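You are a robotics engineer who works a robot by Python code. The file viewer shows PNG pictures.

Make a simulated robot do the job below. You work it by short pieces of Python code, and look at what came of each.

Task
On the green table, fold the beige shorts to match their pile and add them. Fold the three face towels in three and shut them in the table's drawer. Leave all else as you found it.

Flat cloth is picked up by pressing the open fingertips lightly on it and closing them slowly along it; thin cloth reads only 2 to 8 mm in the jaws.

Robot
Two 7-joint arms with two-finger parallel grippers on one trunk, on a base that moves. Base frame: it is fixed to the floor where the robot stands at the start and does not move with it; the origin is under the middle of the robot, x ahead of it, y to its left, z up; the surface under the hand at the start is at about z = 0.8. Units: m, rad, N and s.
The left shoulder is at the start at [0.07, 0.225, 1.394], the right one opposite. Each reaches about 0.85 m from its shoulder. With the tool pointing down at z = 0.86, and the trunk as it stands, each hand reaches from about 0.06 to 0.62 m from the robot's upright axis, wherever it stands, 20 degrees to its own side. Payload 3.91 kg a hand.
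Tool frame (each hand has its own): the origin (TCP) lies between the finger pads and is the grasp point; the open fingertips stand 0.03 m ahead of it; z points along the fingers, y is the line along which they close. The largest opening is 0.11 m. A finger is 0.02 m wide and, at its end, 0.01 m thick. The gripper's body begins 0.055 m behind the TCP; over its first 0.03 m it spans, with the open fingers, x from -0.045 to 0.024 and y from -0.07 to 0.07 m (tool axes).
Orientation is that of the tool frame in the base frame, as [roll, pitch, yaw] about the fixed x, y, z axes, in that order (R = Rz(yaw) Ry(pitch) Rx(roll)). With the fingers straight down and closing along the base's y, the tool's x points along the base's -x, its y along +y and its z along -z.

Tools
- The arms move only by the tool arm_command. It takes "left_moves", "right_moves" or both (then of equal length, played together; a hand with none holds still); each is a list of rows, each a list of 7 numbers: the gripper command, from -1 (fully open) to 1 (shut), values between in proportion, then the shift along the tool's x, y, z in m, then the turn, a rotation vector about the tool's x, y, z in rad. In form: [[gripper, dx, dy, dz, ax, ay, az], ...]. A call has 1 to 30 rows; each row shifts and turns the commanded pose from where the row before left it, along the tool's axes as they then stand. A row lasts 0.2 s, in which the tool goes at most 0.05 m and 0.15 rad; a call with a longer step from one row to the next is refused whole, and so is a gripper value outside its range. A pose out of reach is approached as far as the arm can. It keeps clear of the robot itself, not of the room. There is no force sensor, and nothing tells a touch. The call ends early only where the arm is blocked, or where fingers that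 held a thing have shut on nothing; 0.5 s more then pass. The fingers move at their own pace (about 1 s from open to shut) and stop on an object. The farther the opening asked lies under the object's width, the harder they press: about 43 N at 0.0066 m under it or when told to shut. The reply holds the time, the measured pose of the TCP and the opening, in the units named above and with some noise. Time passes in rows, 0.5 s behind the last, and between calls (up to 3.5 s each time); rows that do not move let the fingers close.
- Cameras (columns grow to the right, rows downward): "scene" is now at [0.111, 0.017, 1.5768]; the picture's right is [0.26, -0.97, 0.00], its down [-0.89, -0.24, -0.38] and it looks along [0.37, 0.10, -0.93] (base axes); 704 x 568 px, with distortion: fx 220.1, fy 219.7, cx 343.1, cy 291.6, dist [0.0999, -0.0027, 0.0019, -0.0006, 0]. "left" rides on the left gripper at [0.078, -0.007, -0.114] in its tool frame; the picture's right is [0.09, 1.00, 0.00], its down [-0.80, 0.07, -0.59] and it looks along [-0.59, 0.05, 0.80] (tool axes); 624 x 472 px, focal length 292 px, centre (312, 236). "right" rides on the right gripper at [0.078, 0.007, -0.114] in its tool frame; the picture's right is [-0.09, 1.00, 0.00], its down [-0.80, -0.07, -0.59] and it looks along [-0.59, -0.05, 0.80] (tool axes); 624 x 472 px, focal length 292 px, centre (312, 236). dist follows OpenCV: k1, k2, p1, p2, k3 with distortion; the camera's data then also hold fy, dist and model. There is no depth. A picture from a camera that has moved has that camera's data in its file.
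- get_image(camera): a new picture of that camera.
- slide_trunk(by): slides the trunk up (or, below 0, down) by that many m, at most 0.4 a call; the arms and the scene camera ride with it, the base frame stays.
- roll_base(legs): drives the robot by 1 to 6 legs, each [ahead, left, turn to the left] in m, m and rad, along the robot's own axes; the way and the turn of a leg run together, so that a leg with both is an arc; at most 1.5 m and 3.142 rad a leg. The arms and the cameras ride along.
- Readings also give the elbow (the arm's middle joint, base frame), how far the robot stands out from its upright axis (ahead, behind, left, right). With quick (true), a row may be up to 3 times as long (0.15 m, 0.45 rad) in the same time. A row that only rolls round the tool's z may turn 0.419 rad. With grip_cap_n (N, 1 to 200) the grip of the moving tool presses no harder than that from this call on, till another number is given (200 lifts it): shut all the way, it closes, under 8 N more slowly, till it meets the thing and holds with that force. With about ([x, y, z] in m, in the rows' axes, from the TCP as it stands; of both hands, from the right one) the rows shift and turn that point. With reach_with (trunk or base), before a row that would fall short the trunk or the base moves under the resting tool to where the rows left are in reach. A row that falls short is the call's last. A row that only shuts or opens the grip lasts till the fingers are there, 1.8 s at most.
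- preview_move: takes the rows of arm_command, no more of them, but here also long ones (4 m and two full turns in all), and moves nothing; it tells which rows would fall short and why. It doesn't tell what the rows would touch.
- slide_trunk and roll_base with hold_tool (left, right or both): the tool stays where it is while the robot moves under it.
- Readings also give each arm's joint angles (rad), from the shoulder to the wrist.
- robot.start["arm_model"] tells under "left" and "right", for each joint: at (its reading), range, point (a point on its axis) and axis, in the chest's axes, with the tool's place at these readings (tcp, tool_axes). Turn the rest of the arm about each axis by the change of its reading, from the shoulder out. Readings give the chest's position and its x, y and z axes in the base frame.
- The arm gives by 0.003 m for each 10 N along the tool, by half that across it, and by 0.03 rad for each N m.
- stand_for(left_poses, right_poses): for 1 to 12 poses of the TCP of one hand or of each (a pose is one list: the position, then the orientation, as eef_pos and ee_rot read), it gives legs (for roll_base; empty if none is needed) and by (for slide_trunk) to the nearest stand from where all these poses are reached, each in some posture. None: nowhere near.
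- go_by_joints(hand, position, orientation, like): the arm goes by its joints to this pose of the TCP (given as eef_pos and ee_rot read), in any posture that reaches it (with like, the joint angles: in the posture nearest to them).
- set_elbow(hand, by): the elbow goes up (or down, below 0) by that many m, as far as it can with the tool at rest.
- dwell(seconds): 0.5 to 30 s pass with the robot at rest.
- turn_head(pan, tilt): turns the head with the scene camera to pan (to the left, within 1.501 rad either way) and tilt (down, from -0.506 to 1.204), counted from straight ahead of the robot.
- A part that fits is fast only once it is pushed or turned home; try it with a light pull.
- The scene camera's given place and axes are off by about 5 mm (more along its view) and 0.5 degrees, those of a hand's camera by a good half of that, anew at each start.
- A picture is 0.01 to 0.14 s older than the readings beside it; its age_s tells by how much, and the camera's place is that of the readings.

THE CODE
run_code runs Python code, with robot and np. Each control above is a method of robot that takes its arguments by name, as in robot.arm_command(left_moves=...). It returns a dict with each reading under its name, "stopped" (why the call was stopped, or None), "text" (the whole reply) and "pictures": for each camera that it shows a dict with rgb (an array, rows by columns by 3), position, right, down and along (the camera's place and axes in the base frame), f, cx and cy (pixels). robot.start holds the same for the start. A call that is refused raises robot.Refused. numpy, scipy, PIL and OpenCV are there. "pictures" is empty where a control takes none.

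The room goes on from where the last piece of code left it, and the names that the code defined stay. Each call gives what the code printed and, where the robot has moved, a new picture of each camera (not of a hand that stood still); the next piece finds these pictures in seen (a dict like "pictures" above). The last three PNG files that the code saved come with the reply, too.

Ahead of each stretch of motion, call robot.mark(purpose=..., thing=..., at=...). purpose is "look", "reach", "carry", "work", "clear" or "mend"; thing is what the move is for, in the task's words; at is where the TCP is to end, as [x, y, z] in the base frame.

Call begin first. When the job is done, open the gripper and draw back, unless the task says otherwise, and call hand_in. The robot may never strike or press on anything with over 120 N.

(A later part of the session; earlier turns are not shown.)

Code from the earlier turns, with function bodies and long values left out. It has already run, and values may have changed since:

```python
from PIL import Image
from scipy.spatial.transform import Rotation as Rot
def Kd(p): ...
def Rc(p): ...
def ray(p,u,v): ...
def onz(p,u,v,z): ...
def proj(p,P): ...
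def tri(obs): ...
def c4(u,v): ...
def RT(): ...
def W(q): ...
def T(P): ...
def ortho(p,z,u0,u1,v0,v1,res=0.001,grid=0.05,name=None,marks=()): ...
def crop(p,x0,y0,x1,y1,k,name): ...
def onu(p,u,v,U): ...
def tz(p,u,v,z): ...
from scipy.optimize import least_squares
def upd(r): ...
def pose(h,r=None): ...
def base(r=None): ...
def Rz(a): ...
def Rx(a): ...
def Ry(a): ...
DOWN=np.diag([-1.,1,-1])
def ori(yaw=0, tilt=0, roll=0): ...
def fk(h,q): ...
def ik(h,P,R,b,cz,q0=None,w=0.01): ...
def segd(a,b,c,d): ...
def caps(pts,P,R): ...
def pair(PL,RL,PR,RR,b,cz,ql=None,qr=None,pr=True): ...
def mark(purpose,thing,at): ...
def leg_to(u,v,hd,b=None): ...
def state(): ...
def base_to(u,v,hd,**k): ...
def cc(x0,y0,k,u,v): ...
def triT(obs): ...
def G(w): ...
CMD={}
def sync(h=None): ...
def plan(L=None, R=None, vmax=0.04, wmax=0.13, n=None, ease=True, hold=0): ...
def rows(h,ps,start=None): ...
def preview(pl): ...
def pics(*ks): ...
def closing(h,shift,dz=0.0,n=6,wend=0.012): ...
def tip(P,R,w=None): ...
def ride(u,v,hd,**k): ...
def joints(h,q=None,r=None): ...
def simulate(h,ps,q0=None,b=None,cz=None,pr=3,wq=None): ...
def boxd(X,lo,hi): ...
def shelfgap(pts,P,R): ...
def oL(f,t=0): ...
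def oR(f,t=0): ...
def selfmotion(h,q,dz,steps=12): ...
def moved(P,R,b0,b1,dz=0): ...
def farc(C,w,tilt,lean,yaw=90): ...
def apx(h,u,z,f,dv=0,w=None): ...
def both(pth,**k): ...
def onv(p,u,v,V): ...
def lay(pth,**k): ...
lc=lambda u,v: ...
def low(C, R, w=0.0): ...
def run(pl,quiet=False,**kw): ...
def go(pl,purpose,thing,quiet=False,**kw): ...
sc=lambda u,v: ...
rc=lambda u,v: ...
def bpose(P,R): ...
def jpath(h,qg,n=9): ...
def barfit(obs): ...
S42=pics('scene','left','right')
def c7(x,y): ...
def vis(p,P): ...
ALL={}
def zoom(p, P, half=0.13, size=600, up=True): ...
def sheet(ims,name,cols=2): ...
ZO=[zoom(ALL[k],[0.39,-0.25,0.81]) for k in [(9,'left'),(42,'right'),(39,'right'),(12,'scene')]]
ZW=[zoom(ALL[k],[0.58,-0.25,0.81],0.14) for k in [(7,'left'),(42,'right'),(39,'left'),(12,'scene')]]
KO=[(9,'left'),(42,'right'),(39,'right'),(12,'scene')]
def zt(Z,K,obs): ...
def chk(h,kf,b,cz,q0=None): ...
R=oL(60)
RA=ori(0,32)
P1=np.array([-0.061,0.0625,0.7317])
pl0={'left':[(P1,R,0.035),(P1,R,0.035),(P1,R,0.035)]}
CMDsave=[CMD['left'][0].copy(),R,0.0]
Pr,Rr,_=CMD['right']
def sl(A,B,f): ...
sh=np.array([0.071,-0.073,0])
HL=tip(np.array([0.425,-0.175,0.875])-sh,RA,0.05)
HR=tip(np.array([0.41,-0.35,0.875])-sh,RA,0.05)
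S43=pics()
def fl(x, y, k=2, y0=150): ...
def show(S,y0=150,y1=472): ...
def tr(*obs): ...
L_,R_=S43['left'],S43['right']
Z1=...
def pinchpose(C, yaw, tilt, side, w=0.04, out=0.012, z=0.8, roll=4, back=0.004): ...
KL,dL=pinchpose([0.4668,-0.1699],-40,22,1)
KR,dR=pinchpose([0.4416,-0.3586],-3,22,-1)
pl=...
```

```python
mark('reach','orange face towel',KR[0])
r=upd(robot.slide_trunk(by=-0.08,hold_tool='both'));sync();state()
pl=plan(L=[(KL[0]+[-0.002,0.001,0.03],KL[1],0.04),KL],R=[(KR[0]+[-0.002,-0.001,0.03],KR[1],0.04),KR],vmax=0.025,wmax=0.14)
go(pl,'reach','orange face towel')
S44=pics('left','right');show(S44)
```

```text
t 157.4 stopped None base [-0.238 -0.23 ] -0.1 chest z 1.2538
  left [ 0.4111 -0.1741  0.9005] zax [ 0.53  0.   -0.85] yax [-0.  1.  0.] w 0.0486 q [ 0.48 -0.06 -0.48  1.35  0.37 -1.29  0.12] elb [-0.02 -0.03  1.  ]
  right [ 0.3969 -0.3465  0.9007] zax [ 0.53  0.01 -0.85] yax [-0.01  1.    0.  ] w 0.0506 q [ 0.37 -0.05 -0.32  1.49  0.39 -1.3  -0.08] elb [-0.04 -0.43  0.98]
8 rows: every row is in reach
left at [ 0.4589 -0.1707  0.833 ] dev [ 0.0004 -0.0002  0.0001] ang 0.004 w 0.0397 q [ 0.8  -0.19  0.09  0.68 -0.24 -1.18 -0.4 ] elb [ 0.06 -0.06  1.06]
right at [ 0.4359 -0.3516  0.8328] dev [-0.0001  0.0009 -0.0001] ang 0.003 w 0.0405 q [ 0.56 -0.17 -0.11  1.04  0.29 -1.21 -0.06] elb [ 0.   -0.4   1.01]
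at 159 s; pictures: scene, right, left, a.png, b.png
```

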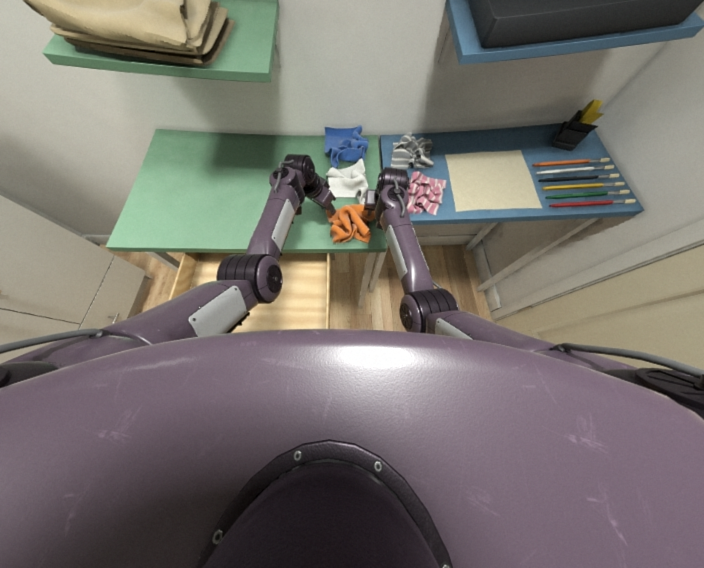

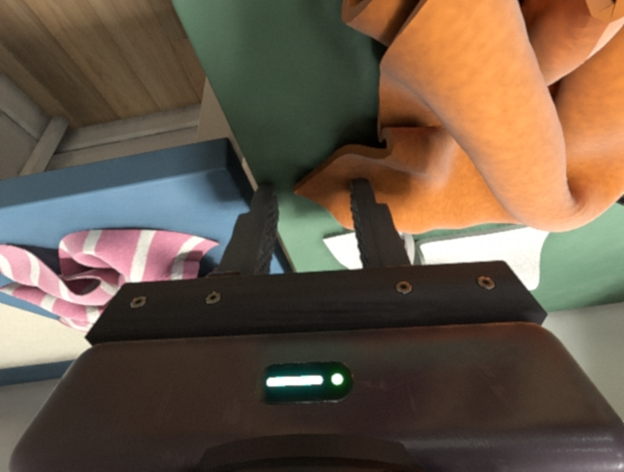

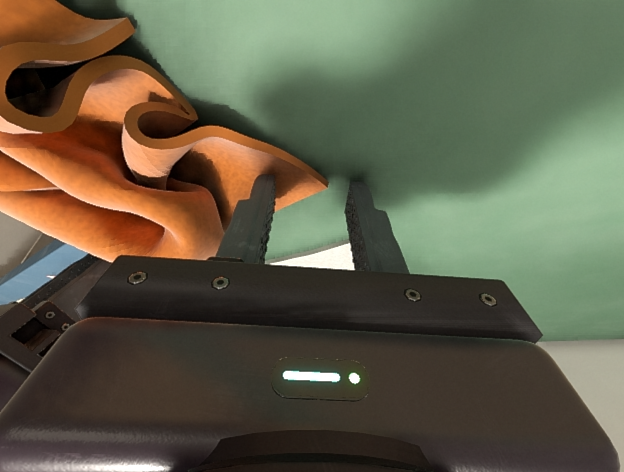

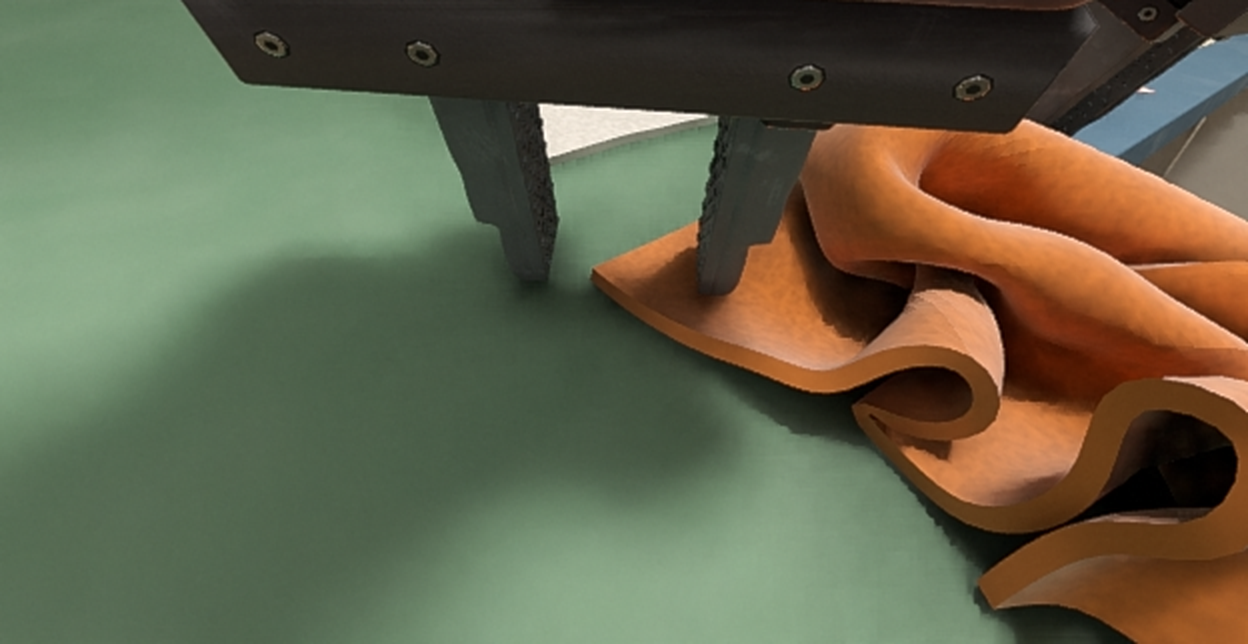

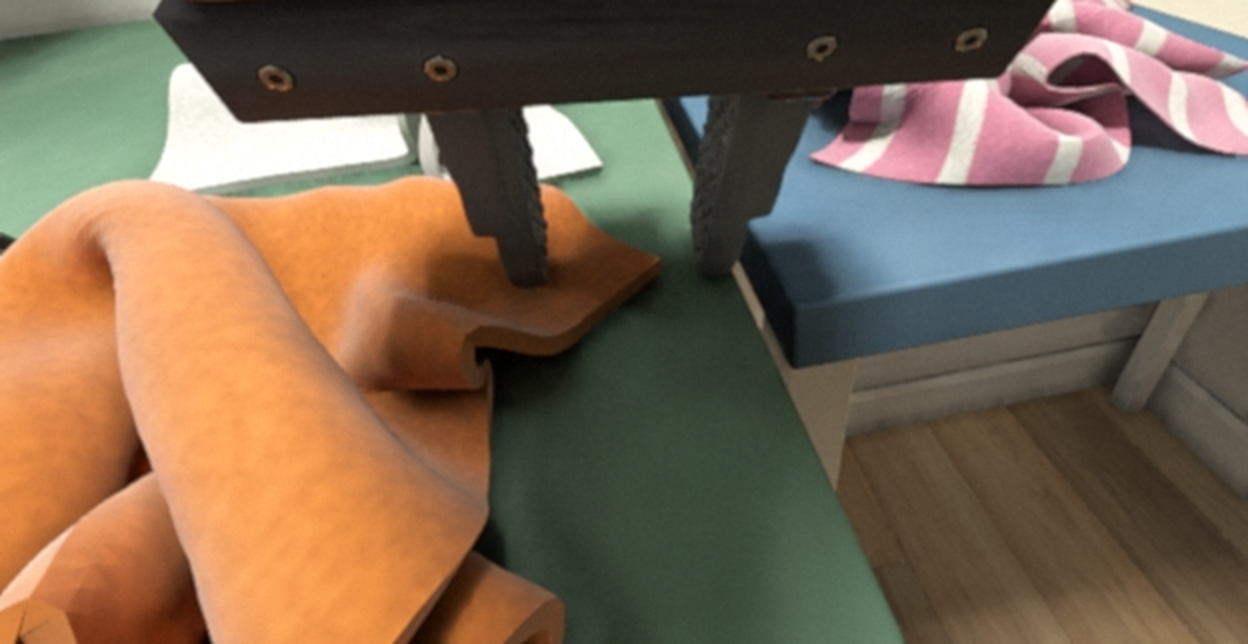

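```python
mark('reach','orange face towel',KR[0]-dR*0.02)
def press(h,dz): 
    P,R,w=CMD[h];return [(P+[0,0,dz],R,w)]
r=run({'left':press('left',-0.0025)+closing('left',-dL*0.018,-0.0025,n=5),'right':press('right',-0.0025)+closing('right',-dR*0.018,-0.0025,n=5)})
S45=pics('left','right');show(S45)
```

```text
left at [ 0.4487 -0.1832  0.8337] dev [0.0017 0.0011 0.0033] ang 0.008 w 0.003 q [ 0.75 -0.21  0.06  0.75 -0.23 -1.2  -0.38] elb [ 0.05 -0.07  1.05]
right at [ 0.4373 -0.3356  0.8333] dev [ 0.0004 -0.0011  0.0029] ang 0.005 w 0.0029 q [ 0.58 -0.18 -0.14  1.01  0.3  -1.2  -0.04] elb [ 0.01 -0.4   1.02]
at 161 s; pictures: scene, right, left, a.png, b.png
```

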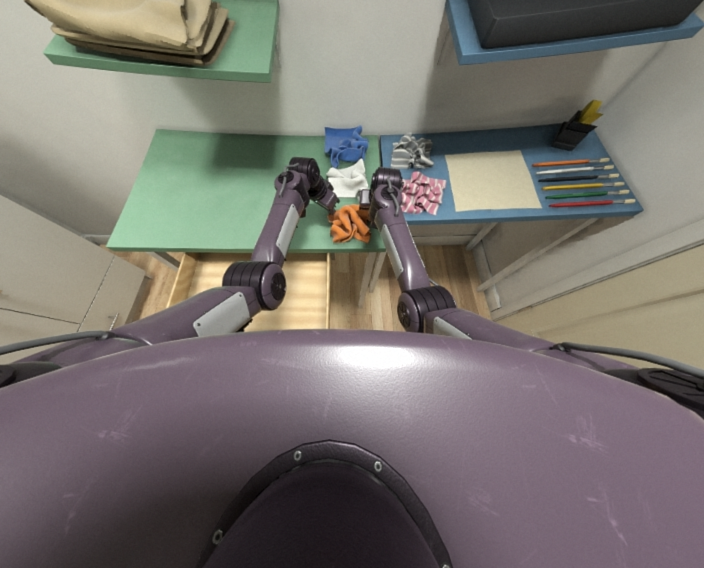

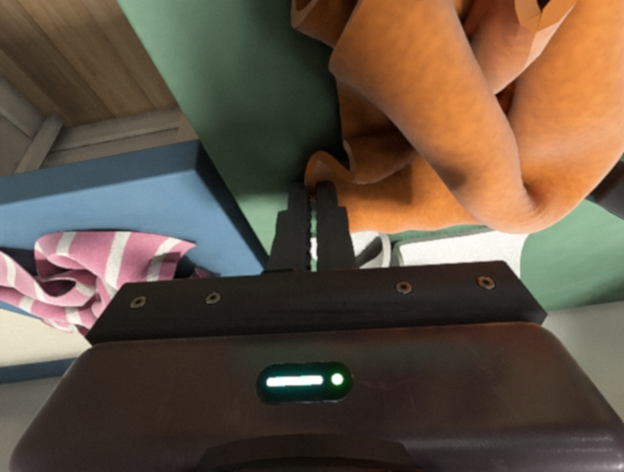

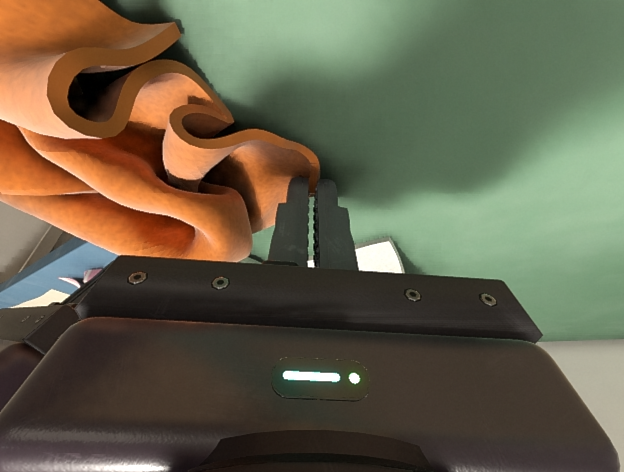

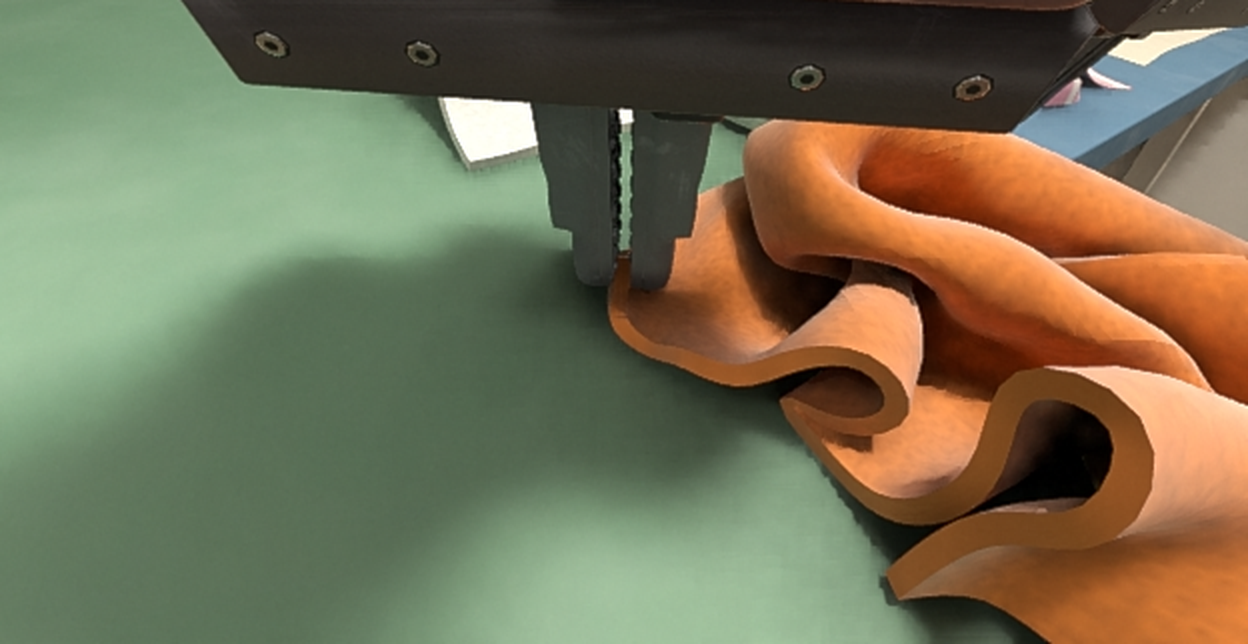

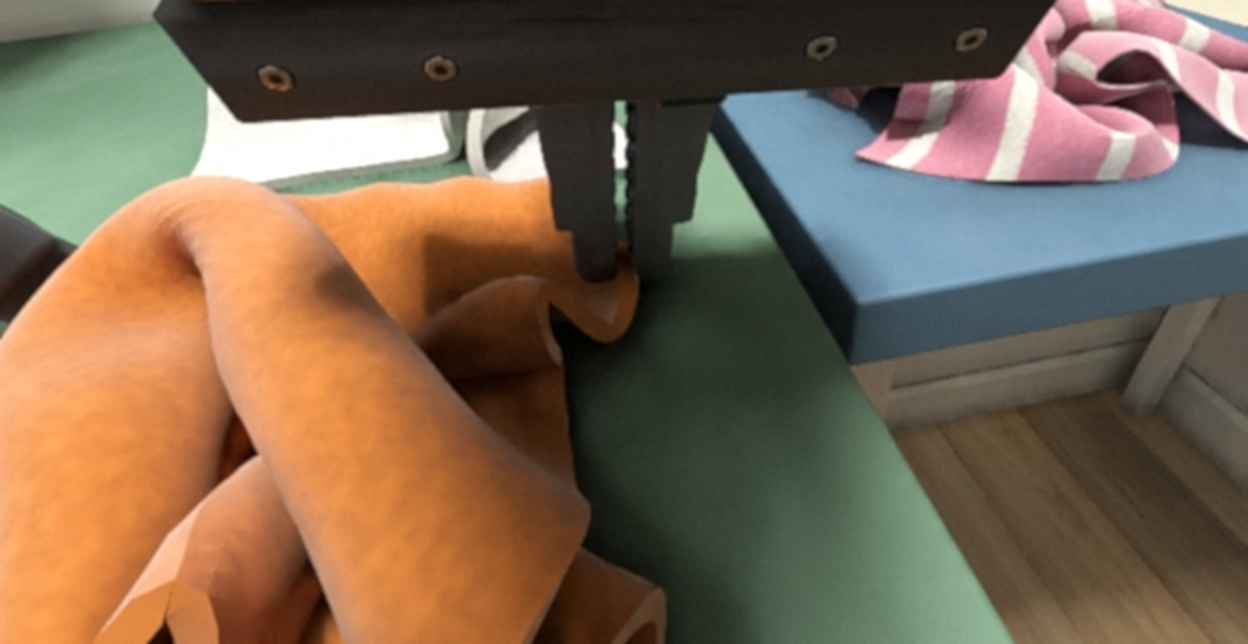

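```python
def OL(t,y=40): return ori(-y,t)
def OR(t,y=40): return ori(y,t)
def tips(h): P,R=pose(h);return P+0.03*R[:,2]
tl,trr=tips('left'),tips('right');print(tl,trr,np.linalg.norm(tl-trr))
pl=plan(L=[tip(tl+[-0.005,0.005,0.05],OL(24),0),tip([0.40,-0.135,0.97],OL(36),0),tip([0.35,-0.10,1.10],OL(52,32),0)],
        R=[tip(trr+[0,0.0,0.05],OR(24,5),0),tip([0.40,-0.32,0.97],OR(36,22),0),tip([0.35,-0.30,1.10],OR(52,32),0)],vmax=0.035)
o=simulate('left',pl['left']);o=simulate('right',pl['right'])
go(pl,'carry','orange face towel')
S46=pics();show(S46,0,330)
```

```text
[ 0.4562 -0.1919  0.806 ] [ 0.4487 -0.3343  0.8056] 0.14261676098723883
0 [ 0.45 -0.18  0.85] q [ 0.72 -0.21  0.02  0.82 -0.22 -1.24 -0.37] e 0.000 0.00 elb [ 0.04 -0.07  1.05] j5 [ 0.32 -0.11  1.02] j6 [ 0.39 -0.13  1.02] shelf gap 0.141
3 [ 0.42 -0.15  0.94] q [ 0.54 -0.27  0.12  1.33 -0.32 -1.47 -0.39] e 0.000 0.00 elb [ 0.   -0.08  1.02] j5 [ 0.28 -0.07  1.08] j6 [ 0.35 -0.09  1.11] shelf gap 0.137
6 [ 0.37 -0.11  1.02] q [ 0.61 -0.38  0.49  1.57 -1.45 -1.57  0.4 ] e 0.008 0.05 elb [ 0.01 -0.1   1.03] j5 [0.26 0.01 1.12] j6 [ 0.28 -0.04  1.16] shelf gap 0.160
9 [ 0.33 -0.09  1.11] q [ 0.46 -0.38  0.4   1.96 -1.45 -1.41  0.57] e 0.018 0.15 elb [-0.02 -0.11  1.01] j5 [0.18 0.02 1.16] j6 [ 0.2  -0.04  1.2 ] shelf gap 0.192
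10 [ 0.33 -0.09  1.12] q [ 0.45 -0.38  0.39  2.   -1.45 -1.4   0.6 ] e 0.018 0.16 elb [-0.03 -0.11  1.01] j5 [0.17 0.02 1.17] j6 [ 0.19 -0.03  1.21] shelf gap 0.196
0 [ 0.44 -0.34  0.85] q [ 0.57 -0.16 -0.16  1.06  0.29 -1.24 -0.07] e 0.000 0.00 elb [ 0.01 -0.4   1.02] j5 [ 0.29 -0.34  1.02] j6 [ 0.36 -0.34  1.02] shelf gap 0.297
3 [ 0.42 -0.33  0.94] q [ 0.48 -0.13 -0.18  1.44  0.18 -1.42 -0.23] e 0.000 0.00 elb [-0.01 -0.41  1.  ] j5 [ 0.26 -0.35  1.08] j6 [ 0.33 -0.35  1.11] shelf gap 0.283
6 [ 0.37 -0.32  1.02] q [ 0.34 -0.27 -0.05  1.8   0.04 -1.52 -0.42] e 0.000 0.00 elb [-0.05 -0.37  0.99] j5 [ 0.2  -0.37  1.13] j6 [ 0.26 -0.37  1.17] shelf gap 0.304
9 [ 0.33 -0.31  1.11] q [ 0.35 -0.38 -0.11  2.03  0.53 -1.61 -0.97] e 0.000 0.00 elb [-0.05 -0.34  1.  ] j5 [ 0.16 -0.35  1.19] j6 [ 0.21 -0.39  1.23] shelf gap 0.302
10 [ 0.33 -0.31  1.12] q [ 0.36 -0.38 -0.13  2.05  0.61 -1.63 -1.03] e 0.000 0.00 elb [-0.05 -0.34  1.  ] j5 [ 0.15 -0.35  1.2 ] j6 [ 0.2  -0.39  1.24] shelf gap 0.304
11 rows: every row is in reach
left at [ 0.3286 -0.0877  1.117 ] dev [-0.0013 -0.0003 -0.0015] ang 0.003 w 0.003 q [ 0.93  0.94 -0.66  2.03 -1.14 -0.42  1.69] elb [-0.01  0.23  1.15]
right at [ 0.3279 -0.3126  1.1176] dev [-0.0021 -0.     -0.0009] ang 0.005 w 0.0029 q [ 1.07  0.78 -0.83  2.   -1.16 -0.54  1.79] elb [ 0.03 -0.66  1.16]
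at 169 s; pictures: scene, right, left, a.png, b.png
```

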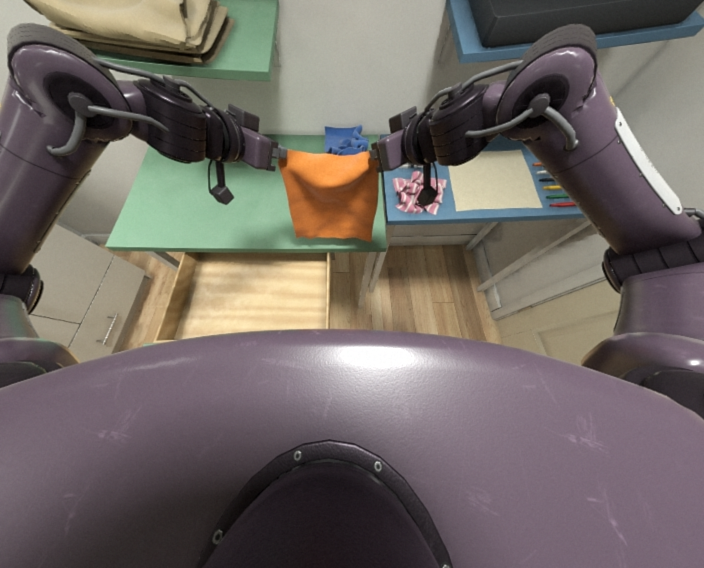

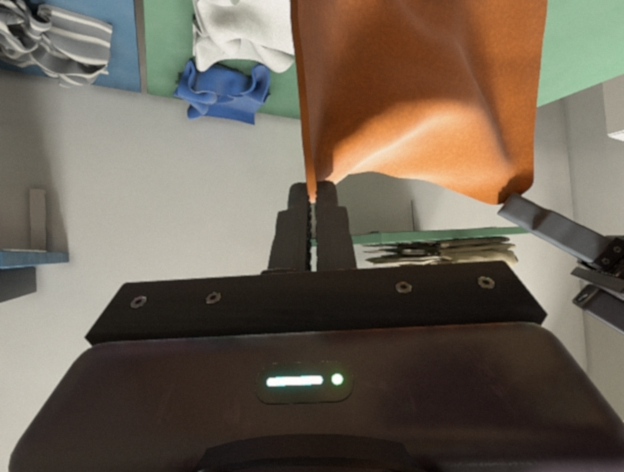

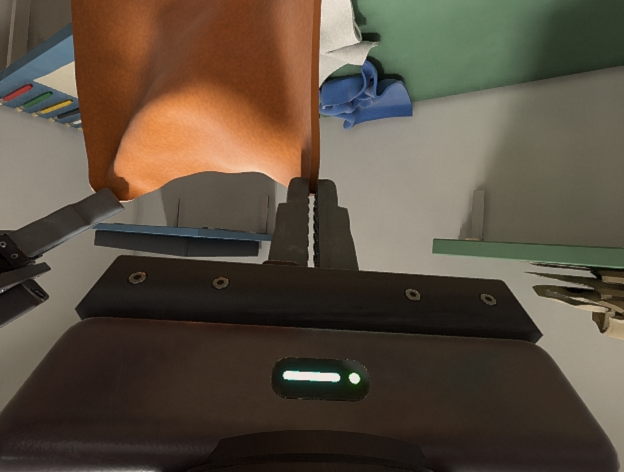

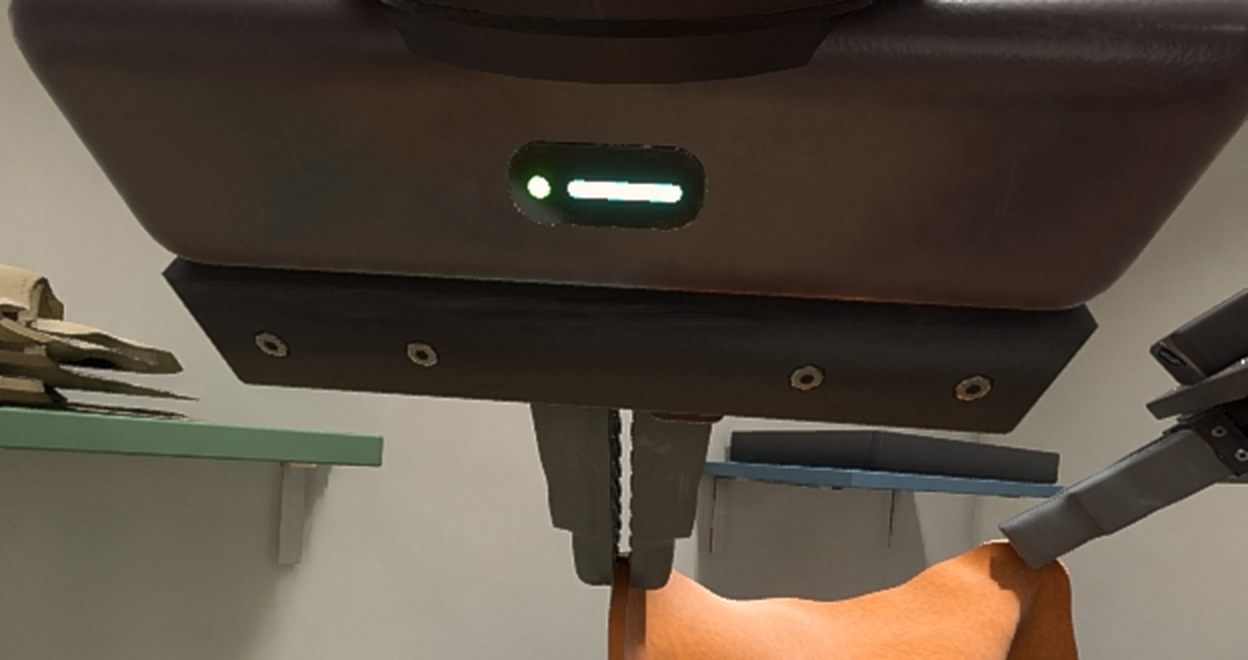

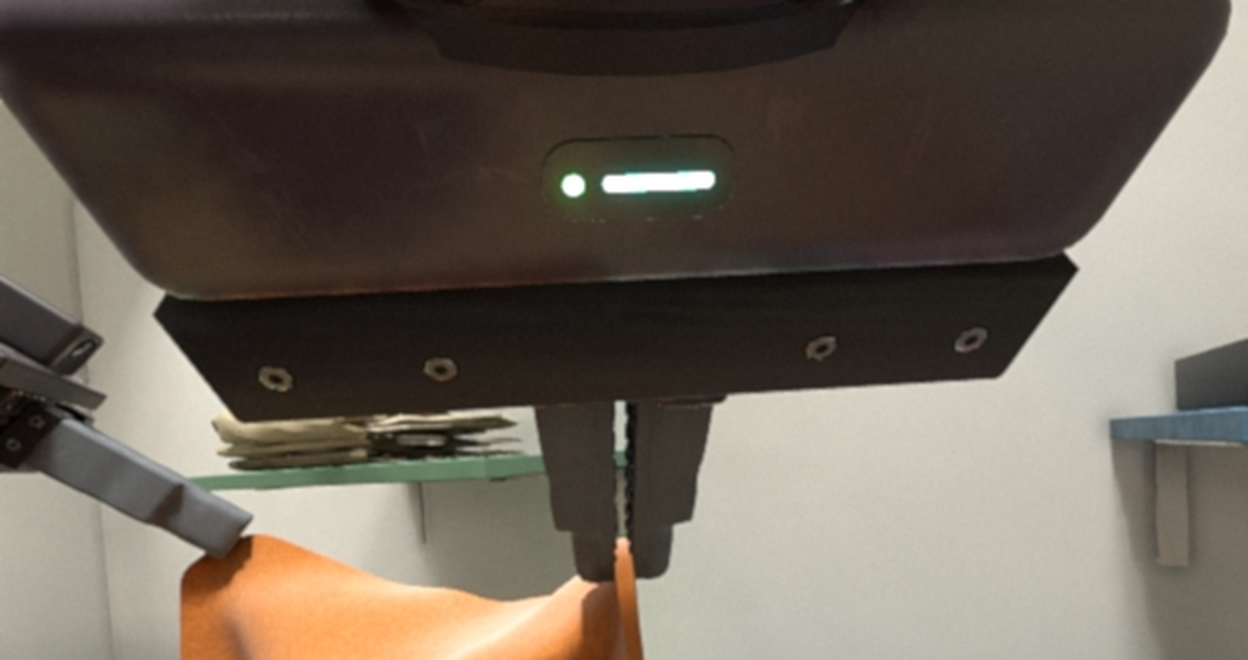

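```python
p=S46['scene'];crop(p,255,125,405,255,8,'a.png')
def show(S,y0=150,y1=472):
    ims=[np.array(Image.fromarray(S[k]['rgb'][::-1,::-1][y0:y1]).resize((1248,2*(y1-y0)),Image.LANCZOS)) for k in ('left','right') if k in S]
    Image.fromarray(np.vstack(ims)).save('b.png')
show(S46,220)
```

```text
at 169 s; pictures: a.png, b.png
```

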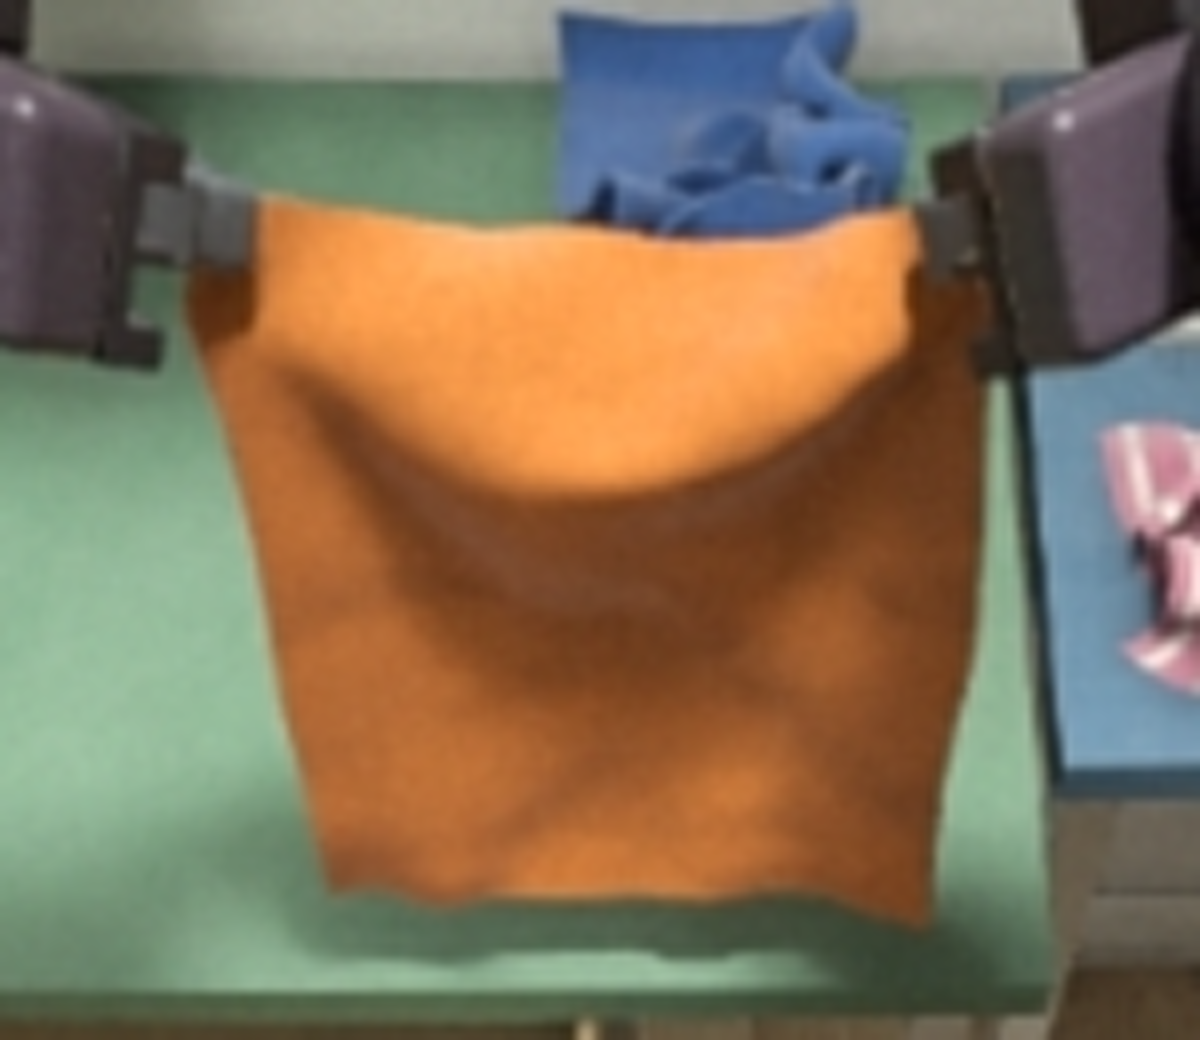

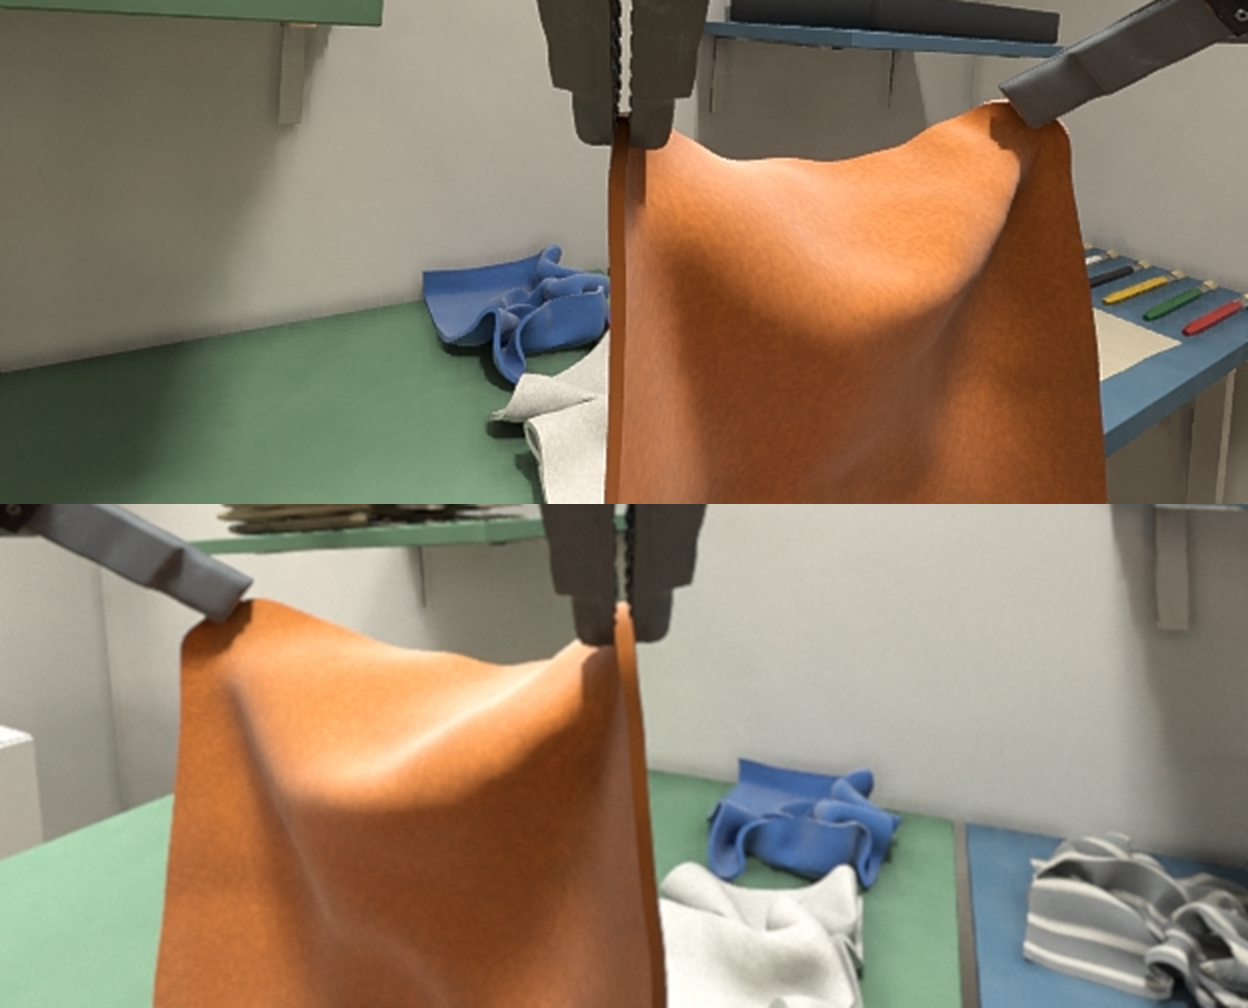

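```python
p=S46['scene'];c8=lambda x,y:cc(255,125,8,x,y)
print('scene says tips at',onu(p,*c8(250,228),0.35).round(3),onu(p,*c8(922,238),0.35).round(3),tips('left').round(3),tips('right').round(3))
for U in (0.32,0.335,0.35):
    print(U,[onu(p,*c8(*a),U).round(3) for a in [(330,890),(630,897),(928,927),(187,300),(990,330)]])
# top edge by two hand cameras
def curve3(p1,c1,p2,c2):
    from scipy.interpolate import interp1d
    c2=np.array(c2,float);t=np.linspace(0,len(c2)-1,200);C2=interp1d(np.arange(len(c2)),c2,axis=0)(t);out=[]
    for a in c1:
        best=min((( (lambda X,e:(e.sum(),X))(*triT([(p1,*a),(p2,*b)])) ) for b in C2),key=lambda s:s[0]);out.append(np.r_[best[1],best[0]])
    return np.array(out)
eL=[fl(x,y,2,220) for x,y in [(675,132),(700,150),(730,160),(780,157),(840,160),(890,150),(930,128),(965,110),(995,100)]]
eS=[c8(x,y) for x,y in [(265,197),(340,203),(420,218),(490,230),(560,227),(630,232),(700,238),(770,238),(840,215),(910,205)]]
E=curve3(S46['left'],eL,p,eS);print(E.round(3))
Q=np.vstack([tips('left'),E[:,:3],tips('right')]);print(np.linalg.norm(np.diff(Q,axis=0),axis=1).sum())
```

```text
scene says tips at [ 0.35  -0.106  1.084] [ 0.35  -0.292  1.082] [ 0.349 -0.1    1.098] [ 0.348 -0.3    1.099]
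0.32 [array([ 0.32 , -0.078,  0.832]), array([ 0.32 , -0.2  ,  0.828]), array([ 0.32 , -0.325,  0.806]), array([ 0.32 , -0.092,  1.087]), array([ 0.32 , -0.309,  1.079])]
0.335 [array([ 0.335, -0.073,  0.812]), array([ 0.335, -0.199,  0.808]), array([ 0.335, -0.328,  0.785]), array([ 0.335, -0.088,  1.075]), array([ 0.335, -0.312,  1.067])]
0.35 [array([ 0.35 , -0.067,  0.792]), array([ 0.35 , -0.198,  0.787]), array([ 0.35 , -0.332,  0.764]), array([ 0.35 , -0.083,  1.063]), array([ 0.35 , -0.315,  1.055])]
Traceback (most recent call last):
  File "code108", line 14, in <module>
    E=curve3(S46['left'],eL,p,eS);print(E.round(3))
  File "code108", line 10, in curve3
    best=min((( (lambda X,e:(e.sum(),X))(*triT([(p1,*a),(p2,*b)])) ) for b in C2),key=lambda s:s[0]);out.append(np.r_[best[1],best[0]])
  File "code108", line 10, in <genexpr>
    best=min((( (lambda X,e:(e.sum(),X))(*triT([(p1,*a),(p2,*b)])) ) for b in C2),key=lambda s:s[0]);out.append(np.r_[best[1],best[0]])
                ~~~~~~~~~~~~~~~~~~~~~~~~^^^^^^^^^^^^^^^^^^^^^^^^^^
  File "code108", line 10, in <lambda>
    best=min((( (lambda X,e:(e.sum(),X))(*triT([(p1,*a),(p2,*b)])) ) for b in C2),key=lambda s:s[0]);out.append(np.r_[best[1],best[0]])
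                             ^^^^^
AttributeError: 'list' object has no attribute 'sum'
at 169 s; pictures: none, as the robot has not moved
```

```python
import copy
from scipy.interpolate import interp1d
def fixcam(p,x):
    q=dict(p);Rm=Rc(p)  # rows right, down, along
    Rn=Rot.from_rotvec(x[:3]).as_matrix()@Rm
    q['right'],q['down'],q['along']=Rn;q['position']=np.array(p['position'])+Rm.T@x[3:];return q
# known points (hand cameras) and their pixels in scene pictures
cb=lambda x,y:cc(325,120,8,x,y)
obs=[(S42['scene'],cb(165,716),[0.4668,-0.1699,0.8096]),(S42['scene'],cb(537,757),[0.4416,-0.3586,0.8035]),(S42['scene'],cb(470,952),[0.3255,-0.3153,0.803]),
     (S42['scene'],cb(170,632),[0.5252,-0.1752,0.8035]),(S42['scene'],cb(512,671),[0.4983,-0.3492,0.8035]),(S42['scene'],cb(602,987),[0.300,-0.379,0.800]),
     (S42['scene'],cc(195,230,7,505,510),[0.27-0.194+0.012,0.130,0.724]),(S42['scene'],cc(195,230,7,742,505),[0.27-0.194+0.012,0.001,0.724]),
     (S46['scene'],c8(250,228),tips('left')+[0.004,-0.003,0.004]),(S46['scene'],c8(922,238),tips('right')+[0.004,0.003,0.004]),(S46['scene'],c8(1050,987),[0.300,-0.379,0.800])]
def res(x): return np.r_[np.concatenate([proj(fixcam(p,x),W(np.array(P)))[0]-np.array(uv) for p,uv,P in obs]),x[:3]/0.009*0.5,x[3:]/0.006*0.5]
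print(res(np.zeros(6))[:-6].reshape(-1,2).round(1).tolist())
so=least_squares(res,np.zeros(6));XS=so.x;print(XS.round(4),res(XS)[:-6].reshape(-1,2).round(1).tolist())
def SC(S): return fixcam(S['scene'],XS)
def curve3(p1,c1,p2,c2):
    c2=np.array(c2,float);t=np.linspace(0,len(c2)-1,200);C2=interp1d(np.arange(len(c2)),c2,axis=0)(t);out=[]
    for a in c1:
        L=[triT([(p1,*a),(p2,*b)]) for b in C2];X,e=min(L,key=lambda s:sum(s[1]));out.append(np.r_[X,sum(e)])
    return np.array(out)
p=SC(S46)
E=curve3(S46['left'],eL,p,eS);print(E.round(3))
Q=np.vstack([tips('left'),E[:,:3],tips('right')]);print(np.linalg.norm(np.diff(Q,axis=0),axis=1).sum())
for U in (0.32,0.335):
    print(U,[onu(p,*c8(*a),U).round(3) for a in [(330,890),(630,897),(928,927),(187,300),(990,330)]])
print('shadow',[tz(p,*c8(*a),0.8).round(3) for a in [(310,945),(630,950),(720,957)]])
```

```text
[[-0.4, -2.8], [-0.0, -2.5], [-0.5, -2.5], [0.0, -2.4], [-0.3, -2.8], [0.1, -1.1], [-0.5, -0.5], [0.3, -0.2], [-3.5, -9.6], [3.7, -10.4], [0.8, -1.6]]
[ 0.0081  0.0083  0.0065  0.0078 -0.0105 -0.0224] [[0.1, -0.2], [-0.6, 0.2], [-1.1, -0.1], [0.6, 0.3], [-0.6, -0.0], [-1.0, 1.3], [1.5, -0.3], [1.3, 0.2], [-1.4, -0.4], [1.7, -1.1], [-0.5, 1.1]]
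[[ 0.383 -0.142  1.084  0.   ]
 [ 0.392 -0.161  1.074  0.   ]
 [ 0.402 -0.185  1.066  0.   ]
 [ 0.4   -0.213  1.066  0.   ]
 [ 0.424 -0.281  1.055  0.   ]
 [ 0.407 -0.296  1.066  0.006]
 [ 0.384 -0.293  1.082  0.006]
 [ 0.367 -0.291  1.095  0.006]
 [ 0.355 -0.29   1.102  0.009]]
0.3097266743323204
0.32 [array([ 0.32 , -0.076,  0.847]), array([ 0.32 , -0.2  ,  0.844]), array([ 0.32 , -0.326,  0.823]), array([ 0.32 , -0.093,  1.106]), array([ 0.32 , -0.311,  1.099])]
0.335 [array([ 0.335, -0.071,  0.827]), array([ 0.335, -0.199,  0.823]), array([ 0.335, -0.329,  0.801]), array([ 0.335, -0.088,  1.094]), array([ 0.335, -0.314,  1.087])]
shadow [array([ 0.326, -0.057,  0.8  ]), array([ 0.324, -0.198,  0.8  ]), array([ 0.32 , -0.237,  0.8  ])]
at 169 s; pictures: none, as the robot has not moved
```

```python
VC=0.063
mark('carry','orange face towel',[0.27,VC-0.13,1.12])
ride(-0.30,0.05,0)
def both(x,z,d,t,y=30,vc=None,w=0):
    vc=VC if vc is None else vc
    return tip([x,vc+d/2,z],OL(t,y),w),tip([x,vc-d/2,z],OR(t,y),w)
def plan2(ks,**k): return plan(L=[a for a,b in ks],R=[b for a,b in ks],**k)
pl=plan2([both(0.225,1.07,0.225,48),both(0.19,0.995,0.238,42)],vmax=0.03)
o=simulate('left',pl['left'])
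go(pl,'carry','orange face towel')
S47=pics();show(S47,220);crop(S47['scene'],255,180,425,340,7,'a.png')
```

```text
t 171.9 stopped None base [-0.299  0.052] -0.5 chest z 1.2522
  left [0.2701 0.1913 1.1174] zax [ 0.66 -0.42 -0.62] yax [0.54 0.84 0.  ] w 0.003 q [ 0.93  0.94 -0.66  2.03 -1.14 -0.42  1.69] elb [-0.06  0.51  1.15]
  right [ 0.2688 -0.0334  1.1176] zax [ 0.67  0.41 -0.62] yax [-0.53  0.85 -0.  ] w 0.0029 q [ 1.07  0.78 -0.83  2.   -1.16 -0.54  1.79] elb [-0.03 -0.38  1.16]
0 [0.26 0.19 1.12] q [ 0.92  0.94 -0.67  2.07 -1.16 -0.45  1.73] e 0.000 0.00 elb [-0.06  0.51  1.15] j5 [0.1  0.32 1.28] j6 [0.13 0.27 1.23] shelf gap 0.266
3 [0.19 0.19 1.07] q [ 0.83  1.02 -0.69  2.27 -1.21 -0.52  1.91] e 0.000 0.00 elb [-0.09  0.53  1.15] j5 [0.06 0.31 1.26] j6 [0.07 0.26 1.2 ] shelf gap 0.334
6 [0.17 0.19 1.02] q [ 0.72  1.06 -0.75  2.27 -1.11 -0.58  1.83] e 0.000 0.00 elb [-0.11  0.53  1.14] j5 [0.05 0.31 1.21] j6 [0.06 0.26 1.16] shelf gap 0.364
7 rows: every row is in reach
left at [0.1719 0.1882 1.017 ] dev [-0.0008 -0.0039 -0.0003] ang 0.015 w 0.0034 q [ 0.69  1.07 -0.72  2.29 -1.1  -0.56  1.82] elb [-0.11  0.53  1.14]
right at [ 0.1714 -0.063   1.0166] dev [-0.0012  0.003  -0.0007] ang 0.016 w 0.003 q [ 0.82  0.98 -0.86  2.26 -1.13 -0.61  1.88] elb [-0.09 -0.42  1.14]
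at 174 s; pictures: scene, right, left, b.png, a.png
```

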